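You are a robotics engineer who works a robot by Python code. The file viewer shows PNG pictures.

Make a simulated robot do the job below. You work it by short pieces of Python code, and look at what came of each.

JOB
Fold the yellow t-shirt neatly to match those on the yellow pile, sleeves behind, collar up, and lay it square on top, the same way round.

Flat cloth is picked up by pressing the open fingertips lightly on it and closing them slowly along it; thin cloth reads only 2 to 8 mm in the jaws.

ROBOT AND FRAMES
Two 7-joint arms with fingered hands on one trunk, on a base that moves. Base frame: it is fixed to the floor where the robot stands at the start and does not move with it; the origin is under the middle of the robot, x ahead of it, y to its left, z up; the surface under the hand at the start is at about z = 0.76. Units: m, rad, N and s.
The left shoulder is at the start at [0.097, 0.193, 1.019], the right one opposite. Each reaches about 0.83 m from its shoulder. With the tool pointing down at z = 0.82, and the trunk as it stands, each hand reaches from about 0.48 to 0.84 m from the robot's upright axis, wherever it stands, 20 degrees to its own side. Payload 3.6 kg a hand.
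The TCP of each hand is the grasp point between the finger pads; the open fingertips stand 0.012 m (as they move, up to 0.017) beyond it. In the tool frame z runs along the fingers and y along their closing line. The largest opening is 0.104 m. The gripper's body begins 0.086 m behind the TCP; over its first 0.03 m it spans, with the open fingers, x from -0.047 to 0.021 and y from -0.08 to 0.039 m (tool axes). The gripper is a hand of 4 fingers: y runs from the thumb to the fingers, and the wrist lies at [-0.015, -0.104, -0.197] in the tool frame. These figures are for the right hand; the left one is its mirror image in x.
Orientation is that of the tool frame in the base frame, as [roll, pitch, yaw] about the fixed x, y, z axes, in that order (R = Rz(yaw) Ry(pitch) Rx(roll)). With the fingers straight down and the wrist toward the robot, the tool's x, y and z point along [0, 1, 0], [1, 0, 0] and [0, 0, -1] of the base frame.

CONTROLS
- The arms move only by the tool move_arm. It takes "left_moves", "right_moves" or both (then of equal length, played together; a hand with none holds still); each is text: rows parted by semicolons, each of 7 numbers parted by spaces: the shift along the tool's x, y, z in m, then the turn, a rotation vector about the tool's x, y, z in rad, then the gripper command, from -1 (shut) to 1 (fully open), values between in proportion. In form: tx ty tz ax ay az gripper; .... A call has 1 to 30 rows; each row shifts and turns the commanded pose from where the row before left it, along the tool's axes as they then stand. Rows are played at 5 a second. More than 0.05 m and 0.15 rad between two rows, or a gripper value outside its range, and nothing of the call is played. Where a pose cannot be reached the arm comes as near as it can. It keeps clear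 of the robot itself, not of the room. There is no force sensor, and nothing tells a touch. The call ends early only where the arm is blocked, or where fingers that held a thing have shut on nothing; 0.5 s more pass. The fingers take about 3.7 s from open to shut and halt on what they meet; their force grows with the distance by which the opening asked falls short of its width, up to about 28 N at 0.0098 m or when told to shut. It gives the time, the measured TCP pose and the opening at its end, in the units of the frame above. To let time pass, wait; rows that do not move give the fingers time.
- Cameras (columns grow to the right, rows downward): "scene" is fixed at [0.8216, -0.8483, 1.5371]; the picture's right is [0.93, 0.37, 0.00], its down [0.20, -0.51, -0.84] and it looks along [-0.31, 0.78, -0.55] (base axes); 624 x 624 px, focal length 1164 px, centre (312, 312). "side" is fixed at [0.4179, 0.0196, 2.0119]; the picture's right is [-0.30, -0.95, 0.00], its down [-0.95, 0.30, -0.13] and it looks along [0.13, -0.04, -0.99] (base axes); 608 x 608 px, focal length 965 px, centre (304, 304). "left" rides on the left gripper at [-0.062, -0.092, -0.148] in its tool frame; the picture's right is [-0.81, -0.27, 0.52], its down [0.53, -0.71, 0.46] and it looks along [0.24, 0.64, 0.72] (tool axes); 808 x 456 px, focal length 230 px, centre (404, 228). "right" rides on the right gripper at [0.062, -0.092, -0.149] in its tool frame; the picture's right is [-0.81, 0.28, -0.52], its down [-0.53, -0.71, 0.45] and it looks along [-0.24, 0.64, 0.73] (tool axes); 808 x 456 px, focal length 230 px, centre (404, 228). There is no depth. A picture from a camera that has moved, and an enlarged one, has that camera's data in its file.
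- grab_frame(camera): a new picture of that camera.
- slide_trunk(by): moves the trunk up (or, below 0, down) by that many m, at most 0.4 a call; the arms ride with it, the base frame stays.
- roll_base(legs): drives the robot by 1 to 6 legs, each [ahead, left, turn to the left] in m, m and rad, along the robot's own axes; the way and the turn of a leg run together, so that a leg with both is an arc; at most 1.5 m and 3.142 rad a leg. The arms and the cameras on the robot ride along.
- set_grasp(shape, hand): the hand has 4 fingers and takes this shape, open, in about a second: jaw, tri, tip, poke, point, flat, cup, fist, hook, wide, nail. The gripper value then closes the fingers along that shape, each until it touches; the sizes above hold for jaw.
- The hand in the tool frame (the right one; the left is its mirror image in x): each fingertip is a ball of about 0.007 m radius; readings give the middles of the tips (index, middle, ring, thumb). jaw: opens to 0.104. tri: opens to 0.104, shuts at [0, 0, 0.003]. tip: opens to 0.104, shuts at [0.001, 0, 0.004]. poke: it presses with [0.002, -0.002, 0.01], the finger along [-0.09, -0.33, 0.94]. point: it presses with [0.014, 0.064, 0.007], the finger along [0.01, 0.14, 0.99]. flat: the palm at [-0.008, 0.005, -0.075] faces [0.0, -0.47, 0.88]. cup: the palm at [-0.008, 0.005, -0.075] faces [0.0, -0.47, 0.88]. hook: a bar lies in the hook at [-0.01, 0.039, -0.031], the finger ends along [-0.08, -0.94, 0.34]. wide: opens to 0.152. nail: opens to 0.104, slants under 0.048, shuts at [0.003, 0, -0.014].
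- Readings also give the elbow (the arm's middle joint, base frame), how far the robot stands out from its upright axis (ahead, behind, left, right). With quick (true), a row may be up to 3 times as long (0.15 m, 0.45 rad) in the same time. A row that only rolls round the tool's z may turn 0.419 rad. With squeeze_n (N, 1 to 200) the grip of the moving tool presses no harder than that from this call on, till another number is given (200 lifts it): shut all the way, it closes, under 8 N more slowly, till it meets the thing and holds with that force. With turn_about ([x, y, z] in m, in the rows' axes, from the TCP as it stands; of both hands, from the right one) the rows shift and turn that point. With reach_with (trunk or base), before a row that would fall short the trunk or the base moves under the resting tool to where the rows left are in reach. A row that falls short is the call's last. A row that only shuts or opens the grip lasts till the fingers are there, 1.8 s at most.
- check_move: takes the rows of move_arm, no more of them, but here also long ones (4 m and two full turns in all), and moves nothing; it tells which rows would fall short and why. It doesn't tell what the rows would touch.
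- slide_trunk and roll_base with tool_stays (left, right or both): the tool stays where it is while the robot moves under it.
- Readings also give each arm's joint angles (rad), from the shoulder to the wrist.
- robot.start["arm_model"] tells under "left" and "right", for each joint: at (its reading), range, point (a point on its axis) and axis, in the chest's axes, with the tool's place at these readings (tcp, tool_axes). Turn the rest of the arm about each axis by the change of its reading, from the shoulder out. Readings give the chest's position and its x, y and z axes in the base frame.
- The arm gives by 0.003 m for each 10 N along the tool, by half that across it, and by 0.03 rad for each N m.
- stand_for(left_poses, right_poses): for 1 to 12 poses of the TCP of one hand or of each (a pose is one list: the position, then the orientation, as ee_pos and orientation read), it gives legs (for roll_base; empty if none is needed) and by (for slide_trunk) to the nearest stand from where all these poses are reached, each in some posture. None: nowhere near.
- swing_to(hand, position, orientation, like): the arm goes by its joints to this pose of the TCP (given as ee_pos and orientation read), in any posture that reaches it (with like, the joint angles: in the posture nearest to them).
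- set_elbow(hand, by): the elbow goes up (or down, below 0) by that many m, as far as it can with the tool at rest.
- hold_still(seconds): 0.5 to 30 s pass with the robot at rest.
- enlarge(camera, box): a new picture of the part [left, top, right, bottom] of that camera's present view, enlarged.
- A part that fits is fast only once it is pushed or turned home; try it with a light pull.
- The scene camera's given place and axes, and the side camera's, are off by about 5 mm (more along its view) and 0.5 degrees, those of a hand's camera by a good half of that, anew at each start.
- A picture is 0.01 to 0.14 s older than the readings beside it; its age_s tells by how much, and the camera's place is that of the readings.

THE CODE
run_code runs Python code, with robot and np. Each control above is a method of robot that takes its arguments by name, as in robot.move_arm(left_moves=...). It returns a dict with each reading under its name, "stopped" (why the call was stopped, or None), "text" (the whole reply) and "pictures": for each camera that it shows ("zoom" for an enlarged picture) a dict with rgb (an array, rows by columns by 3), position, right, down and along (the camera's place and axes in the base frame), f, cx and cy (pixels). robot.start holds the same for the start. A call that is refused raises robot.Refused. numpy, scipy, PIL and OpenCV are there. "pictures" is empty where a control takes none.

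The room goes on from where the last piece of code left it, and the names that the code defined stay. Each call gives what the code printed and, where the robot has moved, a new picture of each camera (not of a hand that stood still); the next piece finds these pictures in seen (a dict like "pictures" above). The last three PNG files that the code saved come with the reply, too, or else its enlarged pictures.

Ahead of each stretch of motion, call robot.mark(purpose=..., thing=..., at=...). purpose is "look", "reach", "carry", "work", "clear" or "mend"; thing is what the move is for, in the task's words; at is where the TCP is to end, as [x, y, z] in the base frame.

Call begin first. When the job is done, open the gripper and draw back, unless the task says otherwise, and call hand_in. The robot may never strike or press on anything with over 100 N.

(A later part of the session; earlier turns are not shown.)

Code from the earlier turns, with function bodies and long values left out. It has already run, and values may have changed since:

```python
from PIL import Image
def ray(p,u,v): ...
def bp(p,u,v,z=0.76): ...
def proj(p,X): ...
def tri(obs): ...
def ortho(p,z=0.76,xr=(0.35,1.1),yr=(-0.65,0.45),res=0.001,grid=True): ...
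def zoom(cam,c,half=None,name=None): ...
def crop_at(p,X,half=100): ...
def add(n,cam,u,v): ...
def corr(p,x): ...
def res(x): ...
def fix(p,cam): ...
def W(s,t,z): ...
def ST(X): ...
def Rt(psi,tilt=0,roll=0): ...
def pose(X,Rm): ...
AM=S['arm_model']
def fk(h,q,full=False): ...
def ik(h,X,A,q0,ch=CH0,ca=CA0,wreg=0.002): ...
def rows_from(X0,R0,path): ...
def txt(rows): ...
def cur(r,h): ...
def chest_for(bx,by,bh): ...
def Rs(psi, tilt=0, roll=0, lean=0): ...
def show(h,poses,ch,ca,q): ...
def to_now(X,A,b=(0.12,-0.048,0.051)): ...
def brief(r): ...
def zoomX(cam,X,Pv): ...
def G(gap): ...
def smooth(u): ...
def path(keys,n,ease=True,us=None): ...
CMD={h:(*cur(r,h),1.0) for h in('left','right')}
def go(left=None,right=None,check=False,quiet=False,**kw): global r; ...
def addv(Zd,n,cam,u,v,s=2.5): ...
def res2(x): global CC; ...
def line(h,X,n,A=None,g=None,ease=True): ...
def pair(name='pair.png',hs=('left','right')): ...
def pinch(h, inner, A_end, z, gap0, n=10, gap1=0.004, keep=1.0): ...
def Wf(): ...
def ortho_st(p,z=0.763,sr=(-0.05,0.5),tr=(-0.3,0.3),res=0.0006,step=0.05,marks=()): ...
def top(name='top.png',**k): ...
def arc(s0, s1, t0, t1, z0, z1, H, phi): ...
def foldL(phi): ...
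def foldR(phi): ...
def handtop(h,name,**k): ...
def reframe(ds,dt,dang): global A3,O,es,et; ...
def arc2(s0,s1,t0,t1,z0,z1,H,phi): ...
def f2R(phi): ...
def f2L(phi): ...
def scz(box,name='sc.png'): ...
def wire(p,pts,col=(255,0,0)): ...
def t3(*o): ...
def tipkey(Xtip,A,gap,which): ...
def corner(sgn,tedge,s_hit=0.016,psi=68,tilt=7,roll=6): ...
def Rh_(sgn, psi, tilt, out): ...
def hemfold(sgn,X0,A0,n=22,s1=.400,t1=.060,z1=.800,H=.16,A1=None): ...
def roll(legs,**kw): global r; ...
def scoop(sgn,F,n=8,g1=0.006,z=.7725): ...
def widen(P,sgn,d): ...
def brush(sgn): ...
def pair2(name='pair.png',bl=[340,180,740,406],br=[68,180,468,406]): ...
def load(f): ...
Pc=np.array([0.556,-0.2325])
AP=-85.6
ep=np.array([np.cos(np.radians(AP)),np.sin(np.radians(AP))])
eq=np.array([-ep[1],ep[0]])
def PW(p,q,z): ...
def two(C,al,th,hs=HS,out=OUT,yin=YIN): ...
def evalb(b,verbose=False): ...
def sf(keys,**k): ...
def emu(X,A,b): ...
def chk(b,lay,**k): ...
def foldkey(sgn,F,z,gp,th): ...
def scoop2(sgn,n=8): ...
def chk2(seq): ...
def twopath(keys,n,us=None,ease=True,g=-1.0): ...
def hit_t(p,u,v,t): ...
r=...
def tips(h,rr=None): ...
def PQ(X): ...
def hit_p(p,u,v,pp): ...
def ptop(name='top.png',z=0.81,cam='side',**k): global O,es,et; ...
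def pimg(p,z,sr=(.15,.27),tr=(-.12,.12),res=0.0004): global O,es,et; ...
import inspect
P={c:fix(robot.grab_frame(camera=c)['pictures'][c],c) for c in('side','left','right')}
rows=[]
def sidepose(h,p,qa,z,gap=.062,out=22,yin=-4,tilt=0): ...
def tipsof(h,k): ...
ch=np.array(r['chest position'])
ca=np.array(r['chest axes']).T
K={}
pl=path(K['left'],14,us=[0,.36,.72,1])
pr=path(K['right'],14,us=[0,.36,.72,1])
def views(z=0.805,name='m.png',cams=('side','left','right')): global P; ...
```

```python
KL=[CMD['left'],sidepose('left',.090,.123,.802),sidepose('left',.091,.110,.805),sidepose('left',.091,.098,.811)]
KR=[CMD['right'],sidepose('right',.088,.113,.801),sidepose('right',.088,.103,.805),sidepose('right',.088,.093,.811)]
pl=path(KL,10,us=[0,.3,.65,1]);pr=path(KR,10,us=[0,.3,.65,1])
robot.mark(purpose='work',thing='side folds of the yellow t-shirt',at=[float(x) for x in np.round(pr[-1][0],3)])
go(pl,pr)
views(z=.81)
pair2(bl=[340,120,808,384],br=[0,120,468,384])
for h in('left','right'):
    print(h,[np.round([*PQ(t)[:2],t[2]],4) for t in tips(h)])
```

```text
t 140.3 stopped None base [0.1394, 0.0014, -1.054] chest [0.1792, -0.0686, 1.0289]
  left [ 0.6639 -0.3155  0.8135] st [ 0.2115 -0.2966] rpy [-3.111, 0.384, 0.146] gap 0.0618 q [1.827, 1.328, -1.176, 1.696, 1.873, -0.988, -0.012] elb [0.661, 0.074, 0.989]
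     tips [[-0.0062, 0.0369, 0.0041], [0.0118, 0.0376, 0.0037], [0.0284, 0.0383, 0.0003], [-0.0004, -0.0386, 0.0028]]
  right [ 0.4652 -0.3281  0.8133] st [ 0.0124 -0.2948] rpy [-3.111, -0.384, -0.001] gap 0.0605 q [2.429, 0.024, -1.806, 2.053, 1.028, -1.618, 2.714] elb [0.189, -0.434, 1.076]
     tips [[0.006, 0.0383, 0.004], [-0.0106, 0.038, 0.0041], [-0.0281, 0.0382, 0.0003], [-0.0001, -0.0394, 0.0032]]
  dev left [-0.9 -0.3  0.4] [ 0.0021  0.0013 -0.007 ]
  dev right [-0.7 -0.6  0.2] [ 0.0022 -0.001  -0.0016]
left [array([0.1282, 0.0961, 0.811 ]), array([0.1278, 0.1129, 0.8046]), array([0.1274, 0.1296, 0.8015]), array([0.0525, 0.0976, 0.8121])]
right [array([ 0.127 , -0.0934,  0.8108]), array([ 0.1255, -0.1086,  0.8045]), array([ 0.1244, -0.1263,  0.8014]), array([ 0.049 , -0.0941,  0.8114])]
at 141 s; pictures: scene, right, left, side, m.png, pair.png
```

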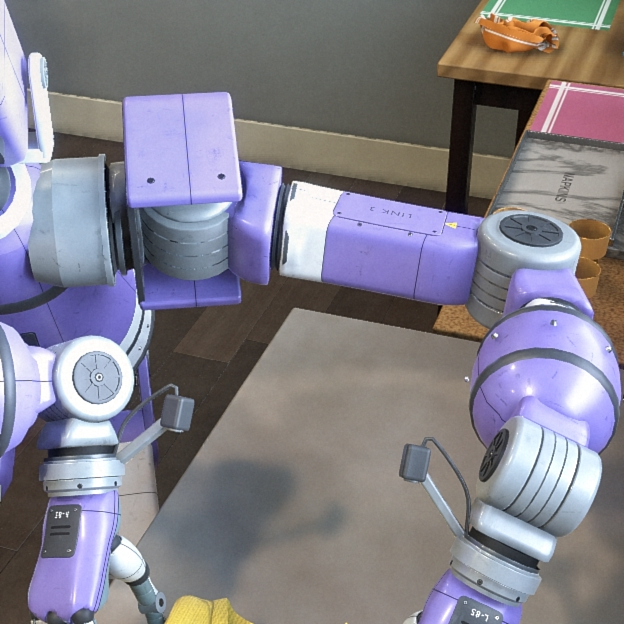

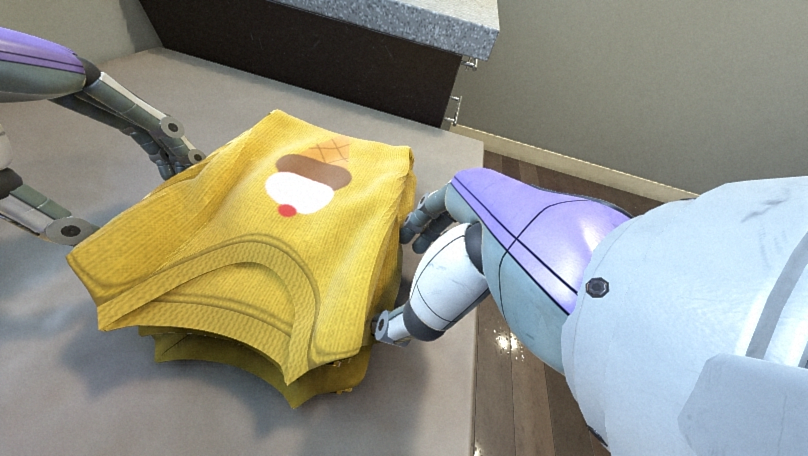

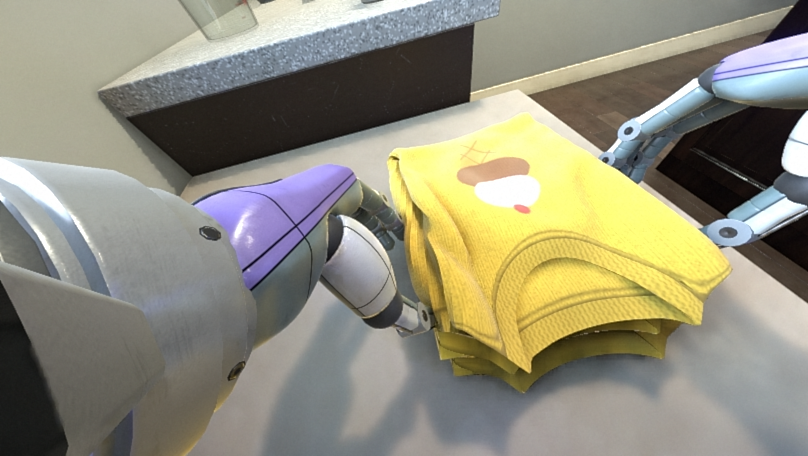

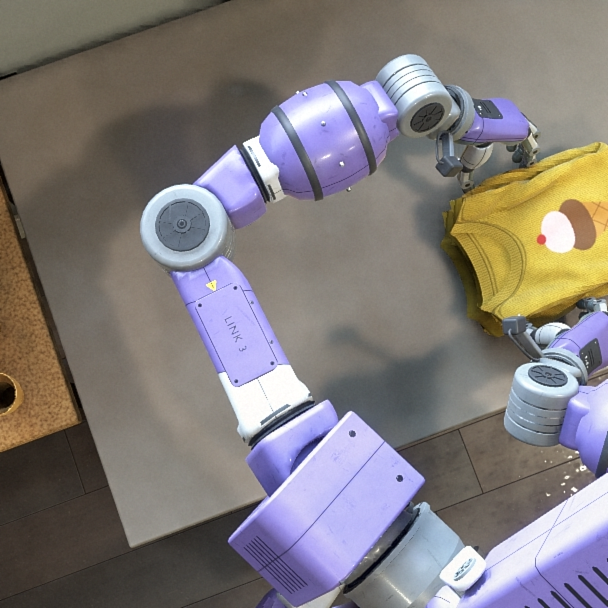

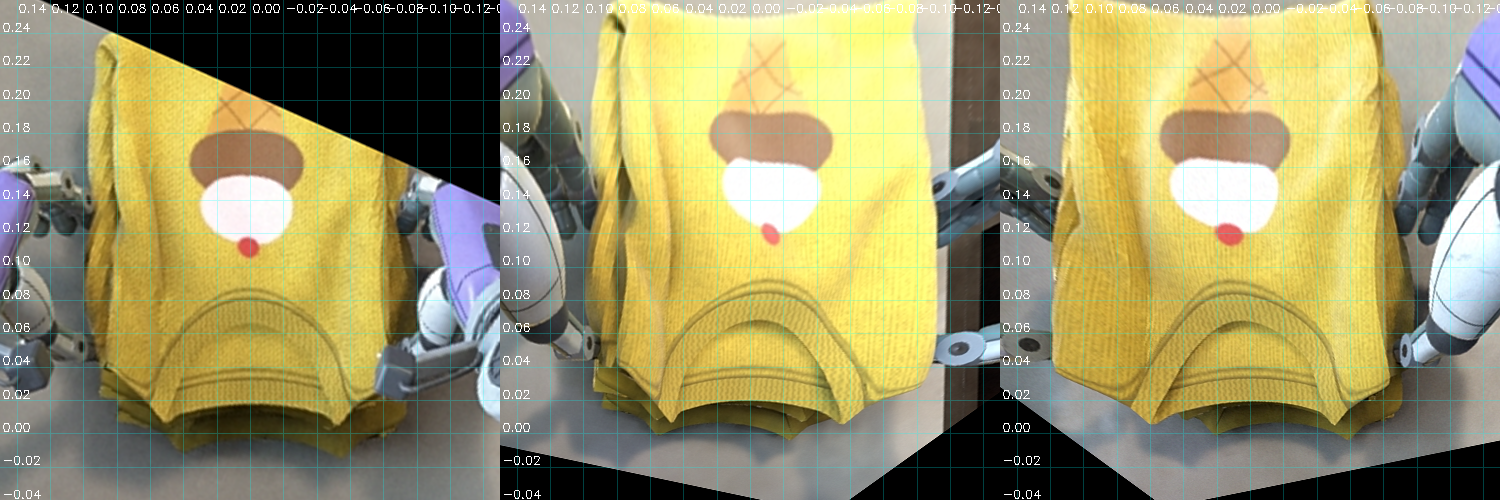

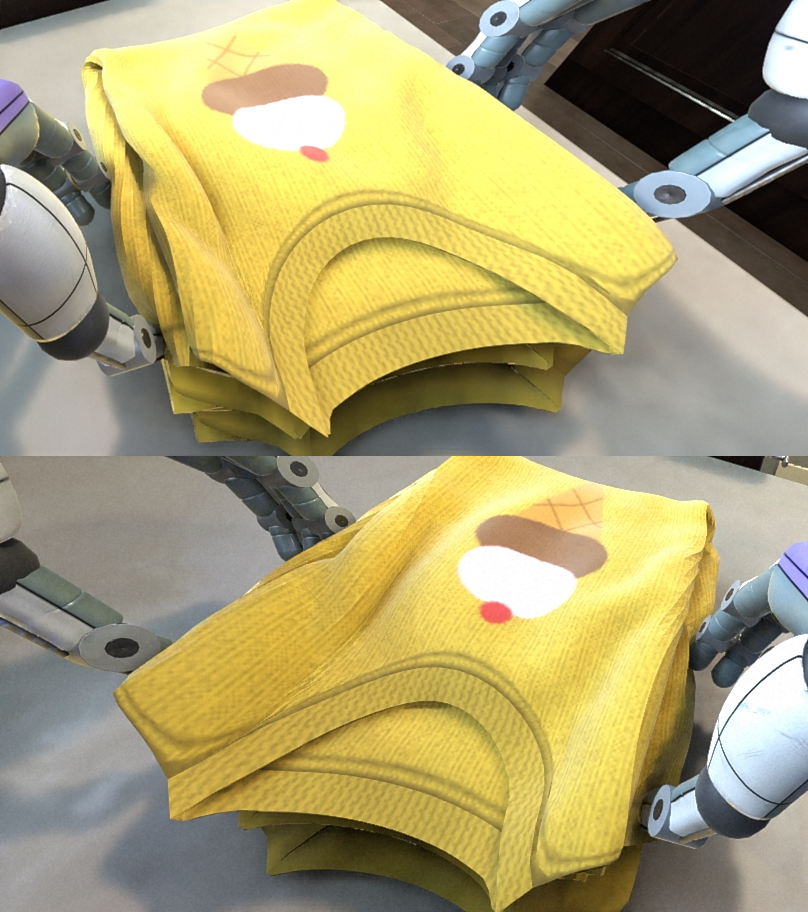

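```python
Image.fromarray(robot.enlarge(camera='left',box=[370,230,570,400])['pictures']['zoom']['rgb']).save('a.png')
Image.fromarray(robot.enlarge(camera='right',box=[240,240,440,410])['pictures']['zoom']['rgb']).save('b.png')
def T(a,b):
    X=tri([(P['left'],a),(P['right'],b)]) if False else None
```

```text
at 142 s; pictures: a.png, b.png
```

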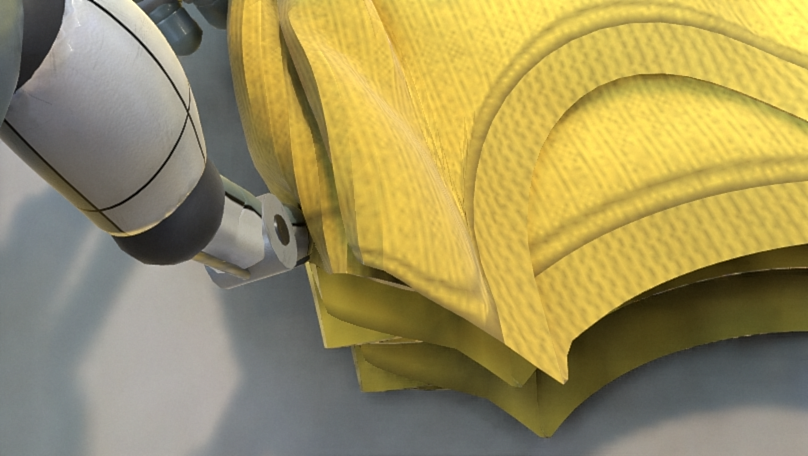

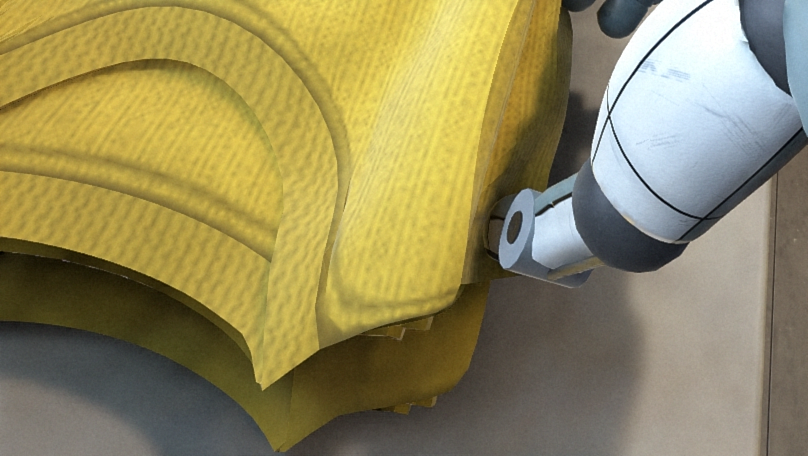

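```python
KL=[CMD['left'],sidepose('left',.093,.116,.811),sidepose('left',.112,.130,.808)]
KR=[CMD['right'],sidepose('right',.090,.110,.811),sidepose('right',.110,.124,.808)]
pl=path(KL,7);pr=path(KR,7)
robot.mark(purpose='clear',thing='side folds of the yellow t-shirt',at=[float(x) for x in np.round(pr[-1][0],3)])
go(pl,pr)
views(z=.81)
pair2(bl=[340,120,808,384],br=[0,120,468,384])
```

```text
t 143.4 stopped None base [0.1394, 0.0014, -1.054] chest [0.1791, -0.0687, 1.0292]
  left [ 0.6978 -0.3344  0.8107] st [ 0.2439 -0.3178] rpy [-3.111, 0.384, 0.147] gap 0.0611 q [1.878, 1.234, -1.206, 1.494, 1.913, -1.04, -0.126] elb [0.664, 0.045, 0.984]
     tips [[-0.0062, 0.0369, 0.0041], [0.0118, 0.0376, 0.0037], [0.0284, 0.0383, 0.0003], [-0.0004, -0.0386, 0.0028]]
  right [ 0.4358 -0.3523  0.8107] st [-0.0187 -0.3168] rpy [-3.111, -0.384, -0.001] gap 0.0605 q [2.421, 0.15, -1.826, 2.15, 0.984, -1.609, 2.695] elb [0.155, -0.454, 1.073]
     tips [[0.006, 0.0383, 0.004], [-0.0106, 0.038, 0.0041], [-0.0281, 0.0382, 0.0003], [-0.0001, -0.0394, 0.0032]]
  dev left [-0.5 -0.7  0.6] [ 0.0021  0.0013 -0.006 ]
  dev right [-0.9 -0.5  0.6] [ 0.0022 -0.001  -0.0016]
at 143 s; pictures: scene, right, left, side, m.png, pair.png
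```

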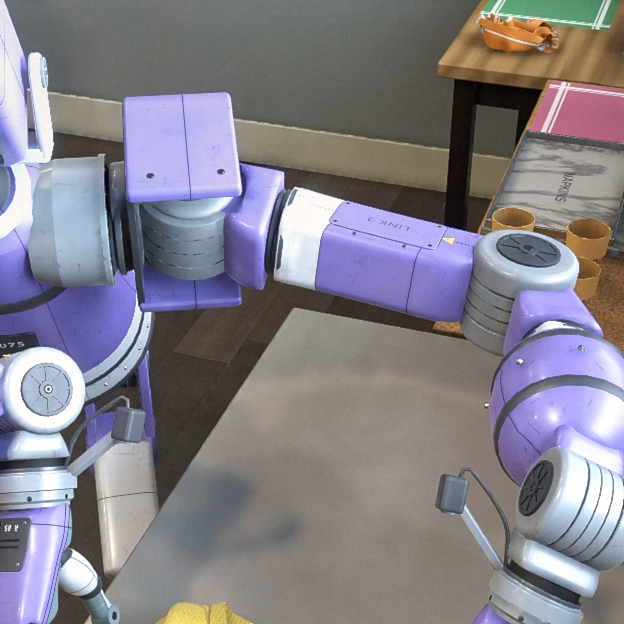

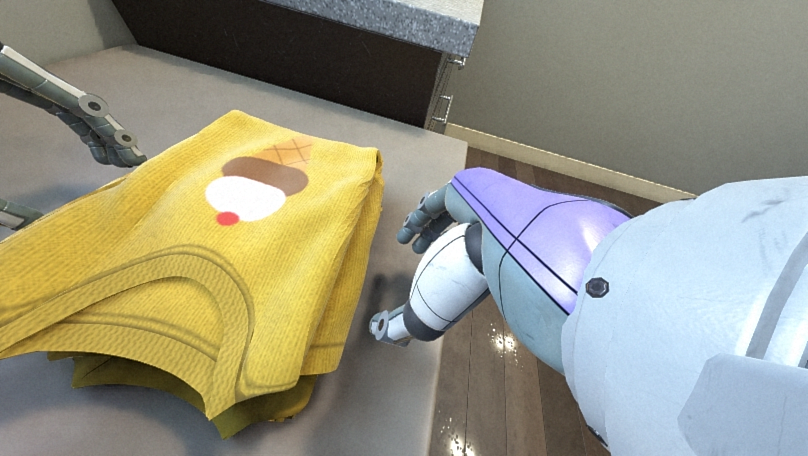

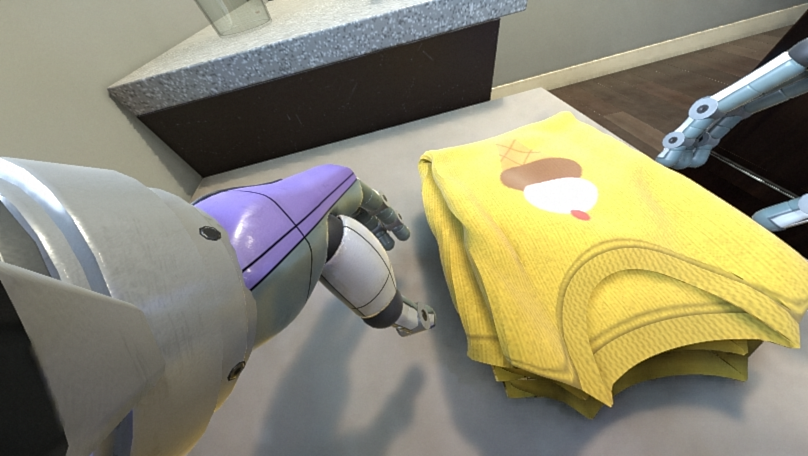

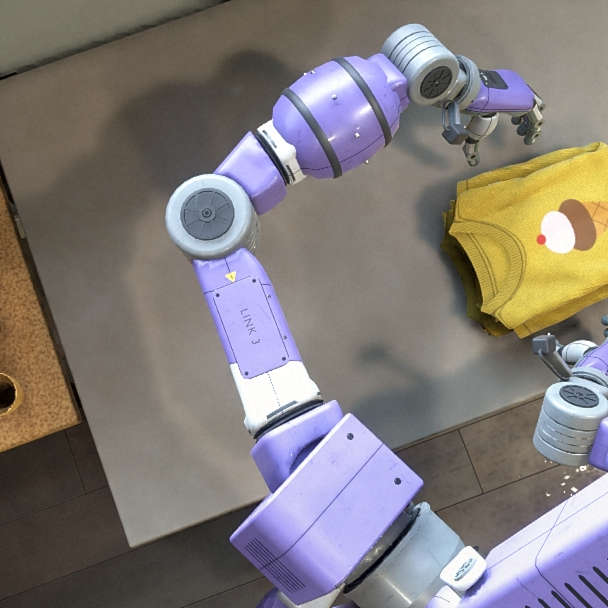

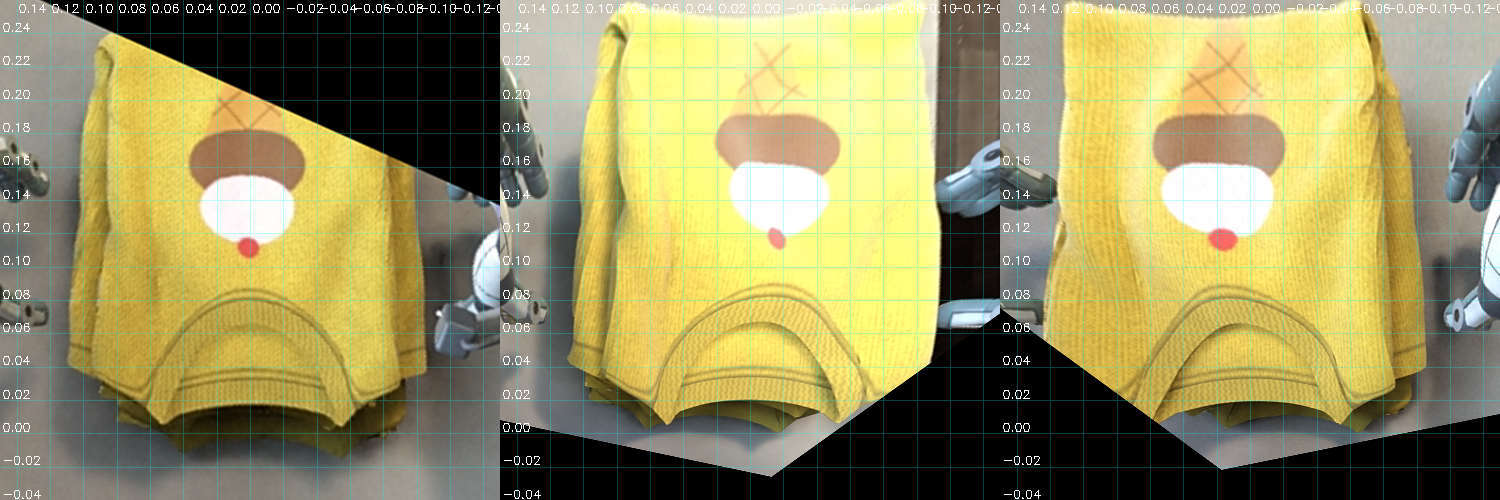

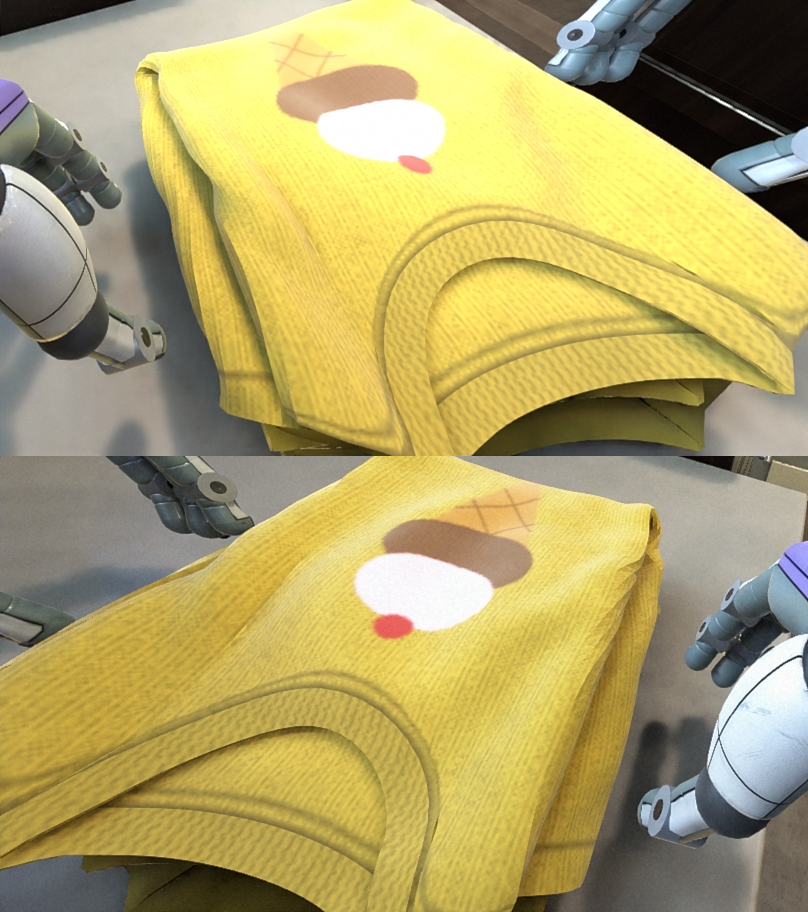

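```python
import cv2
def warp(pic,z,pp,qq):
    X=Pc[:2][None,None,:]+pp[...,None]*ep[:2]+qq[...,None]*eq[:2]
    X=np.concatenate([X,np.full(pp.shape+(1,),z)],-1)-np.array(pic['position'])
    d=X@np.array(pic['along']);u=pic['cx']+pic['f']*(X@np.array(pic['right']))/d;v=pic['cy']+pic['f']*(X@np.array(pic['down']))/d
    g=pic['rgb'].astype(np.float32);g=g[...,0]*.3+g[...,1]*.5+g[...,2]*.2
    return cv2.remap(g,(u-.5).astype(np.float32),(v-.5).astype(np.float32),cv2.INTER_LINEAR,borderValue=0)
def hmap(pa,pb,zs=np.arange(.79,.865,.001),res=.0005,win=9):
    pp,qq=np.meshgrid(np.arange(.25,-.02,-res),np.arange(.125,-.125,-res),indexing='ij')
    S=[]
    for z in zs:
        a,b=warp(pa,z,pp,qq),warp(pb,z,pp,qq)
        a=cv2.GaussianBlur(a,(0,0),1.2)-cv2.GaussianBlur(a,(0,0),5);b=cv2.GaussianBlur(b,(0,0),1.2)-cv2.GaussianBlur(b,(0,0),5)
        B=lambda x:cv2.GaussianBlur(x,(0,0),win)
        S.append(B(a*b)/np.sqrt(B(a*a)*B(b*b)+1e-3))
    S=np.array(S);return pp,qq,zs[S.argmax(0)],S.max(0)
EL=fix(robot.enlarge(camera='left',box=[400,100,808,430])['pictures']['zoom'],'left')
ER=fix(robot.enlarge(camera='right',box=[0,100,408,430])['pictures']['zoom'],'right')
pp,qq,Z,S=hmap(EL,ER)
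im=cv2.applyColorMap(np.clip((Z-.79)/.075*255,0,255).astype(np.uint8),cv2.COLORMAP_JET)[...,::-1].copy();im[S<.35]=0
Image.fromarray(im).save('h.png')
def ptab(Z,S):
    for i in range(30,Z.shape[0]-20,40):
        print('p %.3f'%pp[i,0],' '.join(('%3d'%((Z[i,j]-.8)*1000) if S[i,j]>.35 else '  .') for j in range(50,Z.shape[1]-30,20)))
ptab(Z,S)
```

```text
p 0.235   .   .  30  28  24  24  21  20  20  22  21  20  20  22  23  25  27  29   .   .   .
p 0.215  23   .   .   .  31  29  29  27  27  34  26  26  26   .  35  31   .  36  36   .   .
p 0.195  20  29  -9  -9   .   .  64  29  29  49   8  24  24   .   .   .   .  32  32  32   .
p 0.175  19  29  29   .   .   .  31  30  29  23  23  24  27  28  28  29  29   .  48  48  22
p 0.155  18  30  30  -6  -6   .  31  31  31  29  27  26  28  29  29   .  42   .  30  19  19
p 0.135  18  32  32   .   .  53  33  32  32  30  27  27  28  29  29   .  44  33  28  28  18
p 0.115  15   .   3   1   .  27   .  33  33  30  27  27  27  29  32  61   .   .   .  29  19
p 0.095  20  31   .  48   .  24   .   .  -6  30  30  28  27  28   .   .   .   .  32  28  17
p 0.075  21  33  33  48  48   .  19   .  21  23  26  26  25   .   .   .   .   .  30  27  16
p 0.055  23   .   .   .   .  16  16  13  13  14  17  18  16  -1   1  17  19   .   .  26  13
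p 0.035   9   .  14  15   3   2   .   7   5   2  19  15  13  12  15   4  19   .  -5  13  11
p 0.015   .   .  15  15  15   .   8   6   4  -2  12  13  11   9   9   .  14  14  13  -4   .
p -0.005   .   .   .  -7  -2   4   9  15  20  24  38  34  28  23  17  12   6   1  -6 -10   .
at 143 s; pictures: h.png
```

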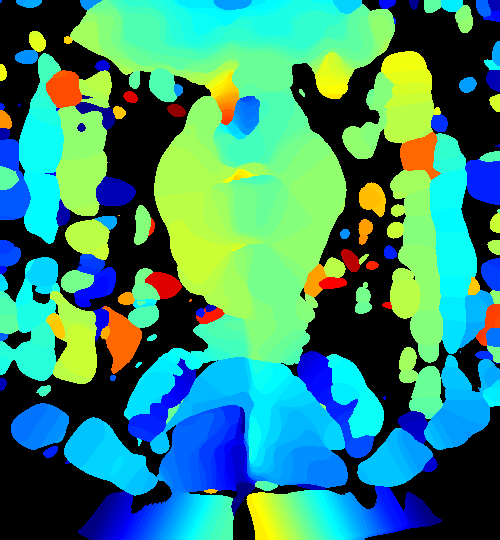

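```python
kw=dict(gap=.042,out=26,yin=-5)
KL=[CMD['left'],sidepose('left',.086,.124,.808,**kw),sidepose('left',.084,.106,.809,**kw),sidepose('left',.084,.087,.813,**kw)]
KR=[CMD['right'],sidepose('right',.083,.119,.806,**kw),sidepose('right',.081,.100,.807,**kw),sidepose('right',.081,.080,.811,**kw)]
print(tipsof('left',KL[-1]),tipsof('right',KR[-1]))
pl=path(KL,14,us=[0,.36,.66,1]);pr=path(KR,14,us=[0,.36,.66,1])
go(pl,pr,check=True)
```

```text
[[0.1122 0.0863 0.8128]
 [0.1107 0.1015 0.8054]
 [0.1102 0.1186 0.8015]
 [0.0548 0.0876 0.8132]] [[ 0.1092 -0.0793  0.8108]
 [ 0.1077 -0.0945  0.8034]
 [ 0.1072 -0.1116  0.7995]
 [ 0.0518 -0.0806  0.8112]]
every row is in reach
at 143 s; pictures: scene, side
```

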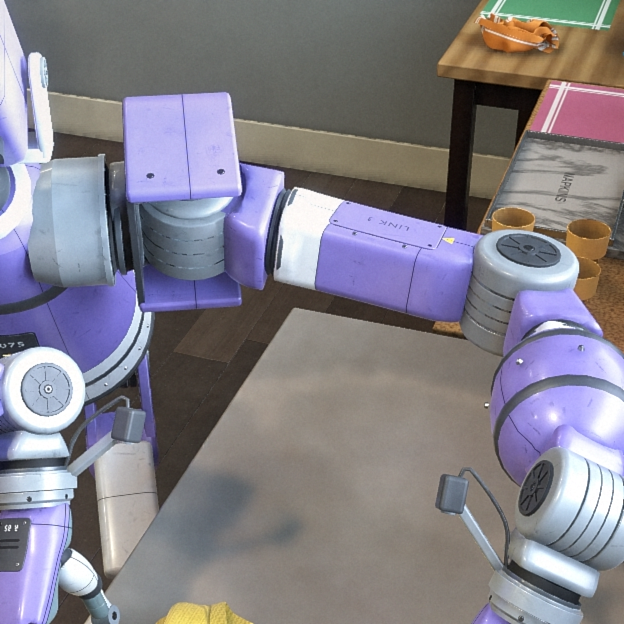

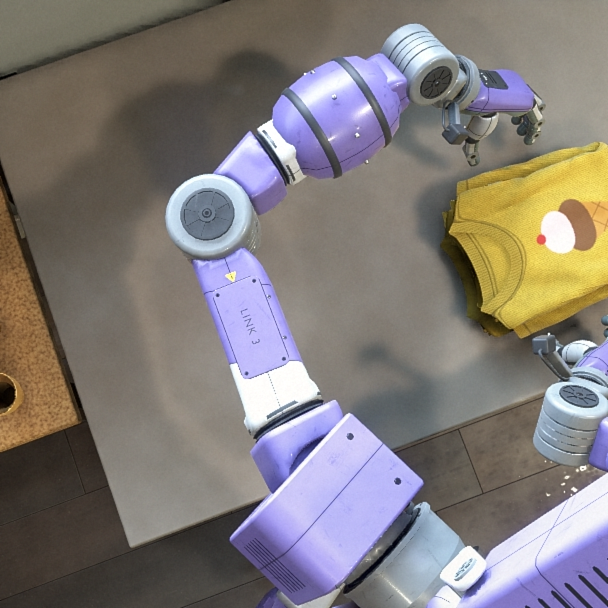

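```python
kw=dict(gap=.042,out=23,yin=-5)
KL=[CMD['left'],sidepose('left',.086,.124,.808,**kw),sidepose('left',.084,.107,.810,**kw),sidepose('left',.084,.088,.814,**kw)]
KR=[CMD['right'],sidepose('right',.083,.119,.806,**kw),sidepose('right',.081,.100,.807,**kw),sidepose('right',.081,.079,.811,**kw)]
pl=path(KL,14,us=[0,.36,.66,1]);pr=path(KR,14,us=[0,.36,.66,1])
robot.mark(purpose='work',thing='side folds of the yellow t-shirt',at=[float(x) for x in np.round(pr[-1][0],3)])
go(pl,pr)
views(z=.81)
pair2(bl=[340,120,808,384],br=[0,120,468,384])
for h in('left','right'):
    print(h,[np.round([*PQ(t)[:2],t[2]],4) for t in tips(h)])
```

```text
t 146.7 stopped None base [0.1394, 0.0014, -1.054] chest [0.1784, -0.0677, 1.0324]
  left [ 0.6544 -0.3102  0.8177] st [ 0.2024 -0.2906] rpy [-3.113, 0.4, 0.168] gap 0.0426 q [1.829, 1.36, -1.197, 1.747, 1.873, -0.953, 0.033] elb [0.659, 0.083, 0.996]
     tips [[-0.0055, 0.0271, 0.0033], [0.0109, 0.0279, 0.0034], [0.028, 0.0286, 0.0005], [-0.0002, -0.0294, 0.0031]]
  right [ 0.4777 -0.3197  0.8133] st [ 0.0254 -0.2873] rpy [-3.109, -0.396, -0.018] gap 0.0403 q [2.388, -0.019, -1.789, 2.002, 1.009, -1.646, 2.719] elb [0.201, -0.428, 1.068]
     tips [[0.006, 0.0268, 0.0049], [-0.0114, 0.0288, 0.004], [-0.0285, 0.0285, 0.001], [-0.0007, -0.0288, 0.0026]]
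  dev left [ 0.1 -1.3  1.6] [-0.0076 -0.0011 -0.0003]
  dev right [-1.6 -0.3  0.2] [-0.004   0.0039 -0.0017]
left [array([0.1125, 0.088 , 0.8161]), array([0.1119, 0.1031, 0.8096]), array([0.1112, 0.1199, 0.8056]), array([0.0558, 0.0884, 0.8157])]
right [array([ 0.1082, -0.0796,  0.8103]), array([ 0.1086, -0.096 ,  0.8043]), array([ 0.1068, -0.1129,  0.8005]), array([ 0.0522, -0.082 ,  0.8115])]
at 147 s; pictures: scene, right, left, side, m.png, pair.png
```

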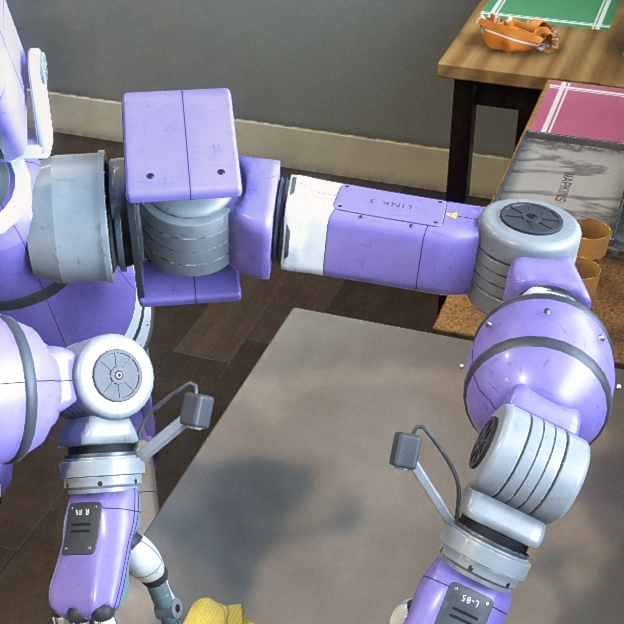

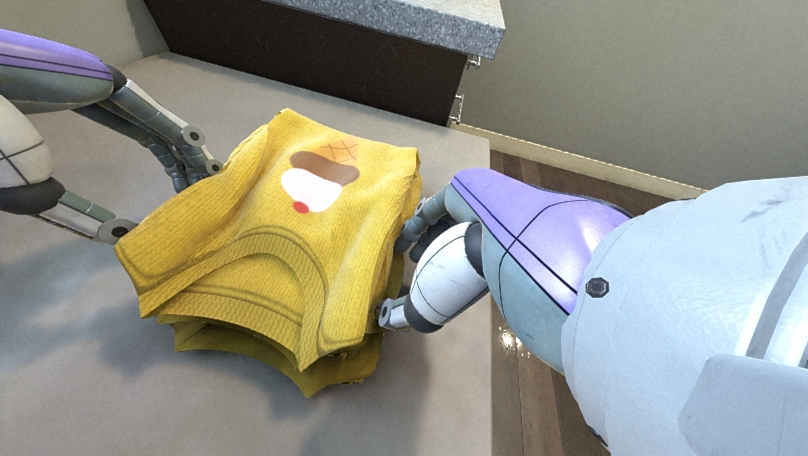

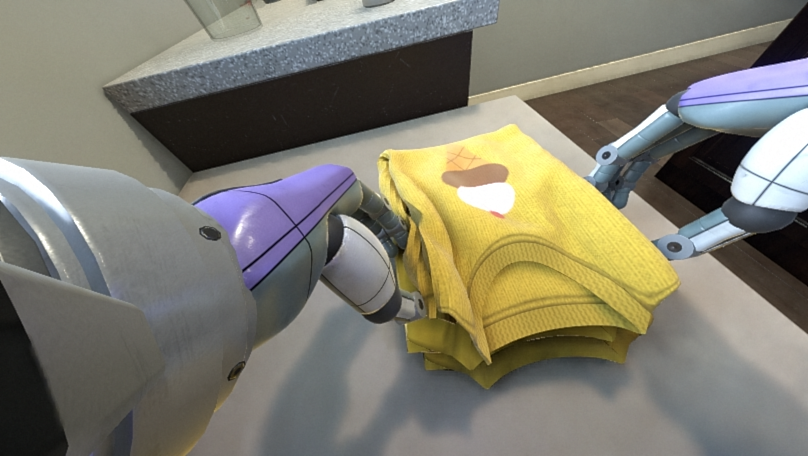

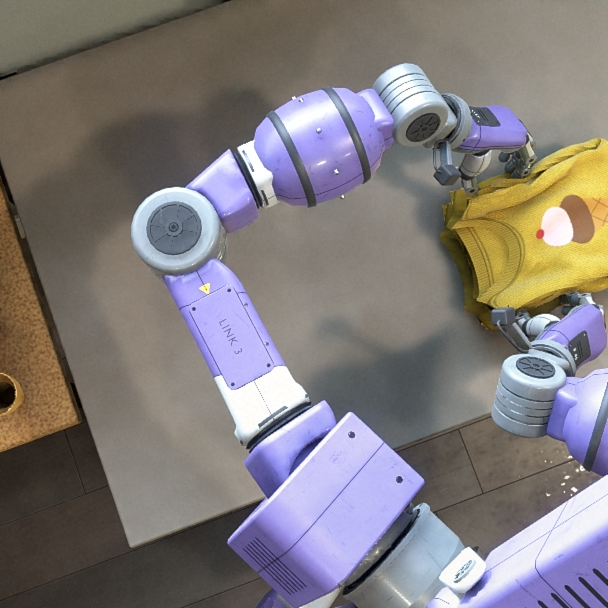

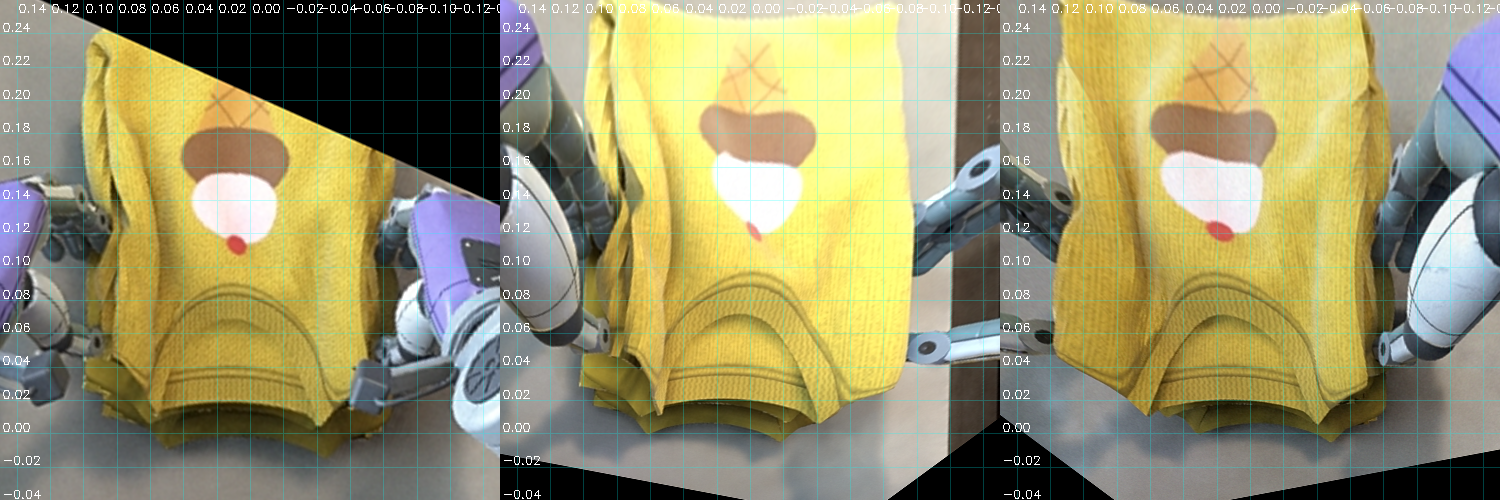

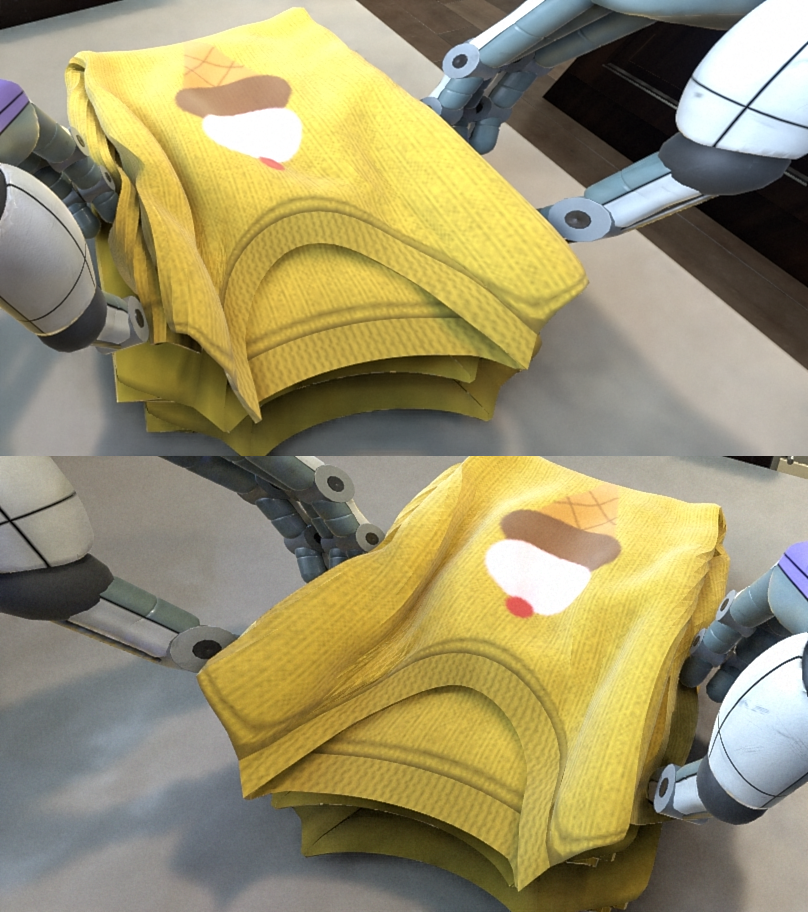

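```python
KL=[CMD['left'],sidepose('left',.084,.108,.816,**kw),sidepose('left',.086,.130,.824,**kw),sidepose('left',.092,.138,.856,**kw)]
KR=[CMD['right'],sidepose('right',.081,.099,.814,**kw),sidepose('right',.083,.120,.822,**kw),sidepose('right',.092,.126,.856,**kw)]
pl=path(KL,10,us=[0,.38,.68,1]);pr=path(KR,10,us=[0,.38,.68,1])
robot.mark(purpose='clear',thing='side folds of the yellow t-shirt',at=[float(x) for x in np.round(pr[-1][0],3)])
go(pl,pr)
views(z=.81)
pair2(bl=[380,160,808,456],br=[0,160,428,456])
```

```text
t 149.8 stopped None base [0.1394, 0.0014, -1.054] chest [0.1791, -0.0685, 1.0293]
  left [ 0.7043 -0.3135  0.8581] st [ 0.2519 -0.2975] rpy [-3.107, 0.401, 0.169] gap 0.0429 q [1.915, 1.29, -1.122, 1.518, 1.93, -1.157, -0.079] elb [0.663, 0.061, 0.996]
     tips [[-0.0055, 0.0271, 0.0033], [0.0109, 0.0294, 0.0044], [0.028, 0.0286, 0.0005], [-0.0002, -0.0294, 0.0031]]
  right [ 0.4329 -0.3349  0.8578] st [-0.0203 -0.2993] rpy [-3.106, -0.398, -0.018] gap 0.0406 q [2.484, 0.141, -1.7, 2.182, 1.108, -1.688, 2.7] elb [0.156, -0.448, 1.096]
     tips [[0.0058, 0.028, 0.0042], [-0.0114, 0.0288, 0.004], [-0.0285, 0.0285, 0.001], [-0.0002, -0.0279, 0.0035]]
  dev left [-0.4 -0.4  0. ] [-0.0024  0.0008 -0.0016]
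  dev right [-0.4 -0.9 -0.3] [-0.0012  0.0018 -0.0006]
at 150 s; pictures: scene, right, left, side, m.png, pair.png
```

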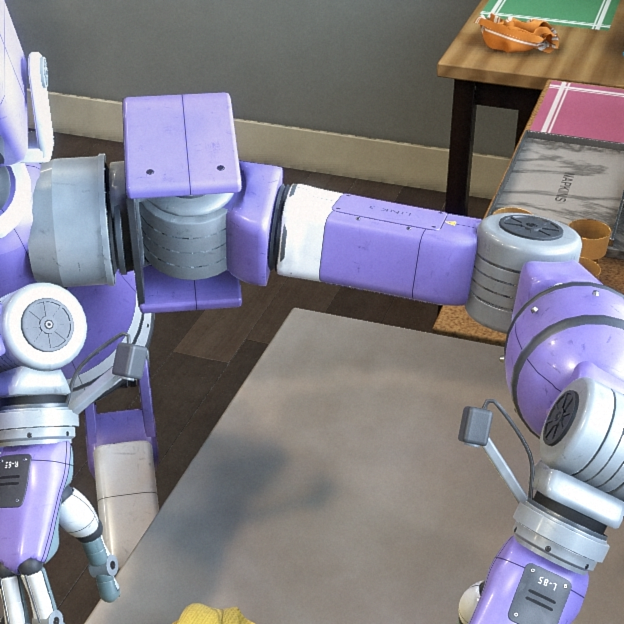

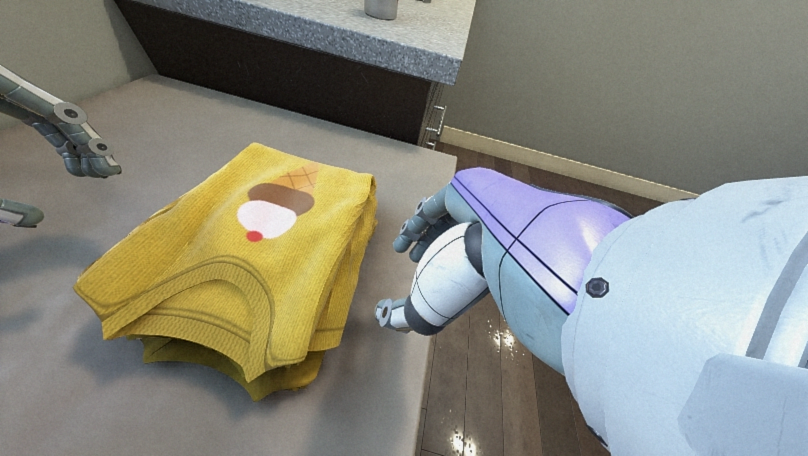

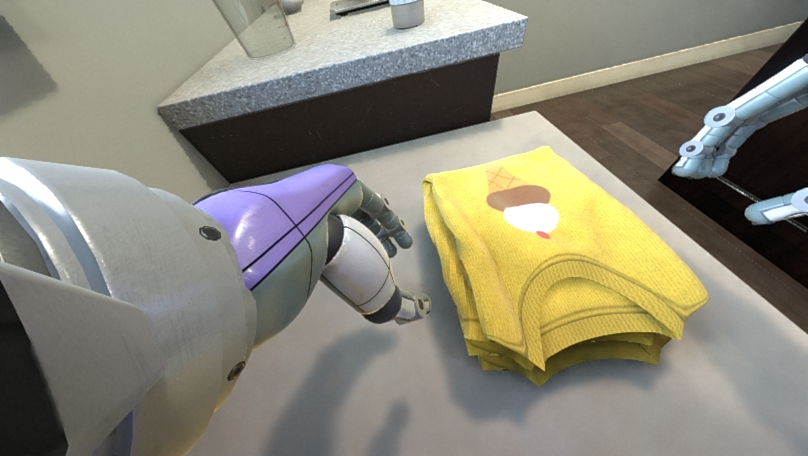

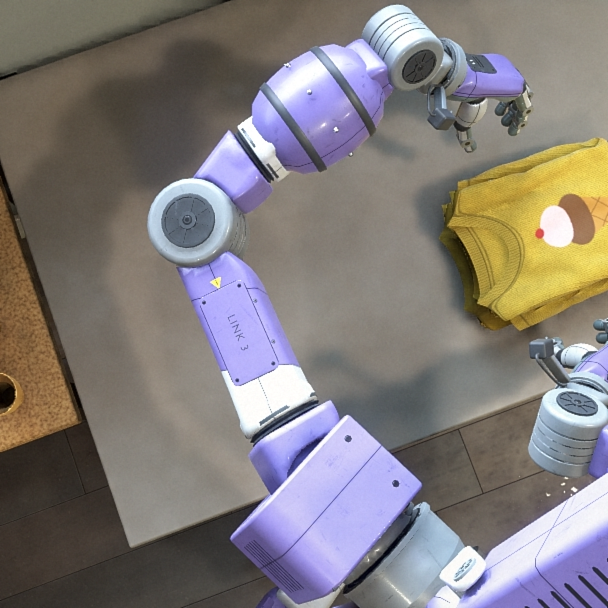

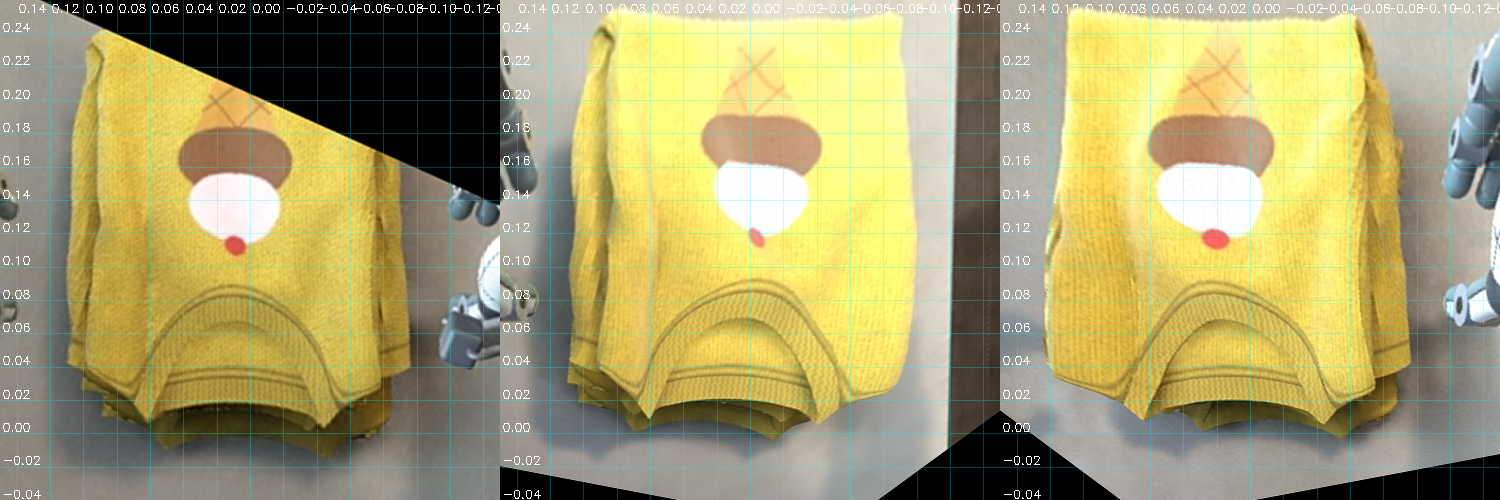

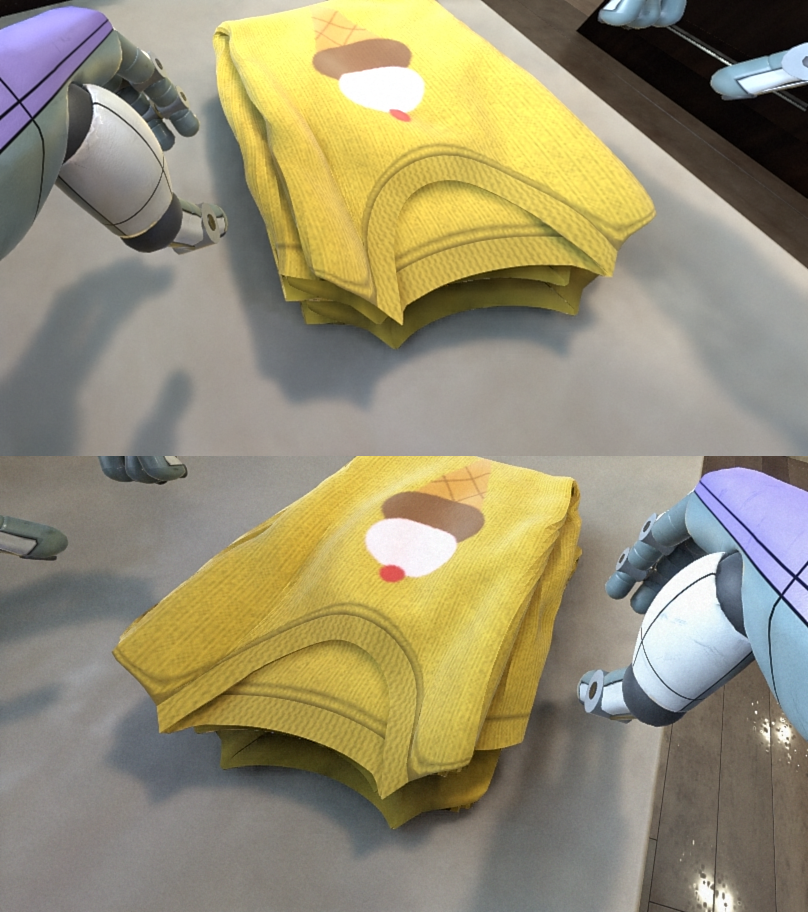

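```python
EL=fix(robot.enlarge(camera='left',box=[400,120,760,410])['pictures']['zoom'],'left')
ER=fix(robot.enlarge(camera='right',box=[50,120,410,410])['pictures']['zoom'],'right')
pp,qq,Z,S=hmap(EL,ER)
ptab(Z,S)
Image.fromarray(robot.enlarge(camera='right',box=[300,160,420,290])['pictures']['zoom']['rgb']).save('a.png')
Image.fromarray(robot.enlarge(camera='left',box=[400,160,540,380])['pictures']['zoom']['rgb']).save('b.png')
Image.fromarray(robot.enlarge(camera='side',box=[408,130,608,340])['pictures']['zoom']['rgb']).save('sz.png')
```

```text
p 0.235   .  29  27  24  24  22  18  19  20  21  21  21  21  21  22  26  27  30   .  39   .
p 0.215  23   .  32   .  25  25  25  31  25  25  37  45  45  45  41  31  28  28  28   .   .
p 0.195  18  28  32  44  24  24   .  29  28   5  57  55  54  49   .   .  28  28  28  18   .
p 0.175  15  29  29   .  25   .  31  31  24  23  23  27  29  29   .   .   .  47  47  17  38
p 0.155  30  30   .   .   .  33  33  33  29  24  25  27  31  31   .   .   .  29  46  15  15
p 0.135   .  33 -10   .  28   .  34  33  32  28  27  29  30  30  34  37  59  29  45  17  34
p 0.115  17  30  -3   .  27   .  34  34  32  27  26  27  29  32  32   .   .  32  46  33  33
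p 0.095   .   .   .  51  24   .   .  59  32  31  27  27   .  28   .   .   .  47  31  31  52
p 0.075  36  36   .   .   .  18  -9  22  24  29  28  26  -5  20   .   .   .  47  29  30  50
p 0.055   .   .  48   .  15  15  14  14  13  22  20  16  15  18  18   .   .  46  27  28  49
p 0.035   2  28   .  20   0  13   5   3   3  16  14  13  12  14   1  20   . -10  60  60   1
p 0.015  52  63   9  16  14   5   2   1  -2  17  12  10   9   7   .  10  10  14   .  53   .
p -0.005  28  34  39  44  49  54  41  39  54   .   .   .   .   .   .  64   3  -3   .  43  38
at 150 s; pictures: a.png, b.png, sz.png
```

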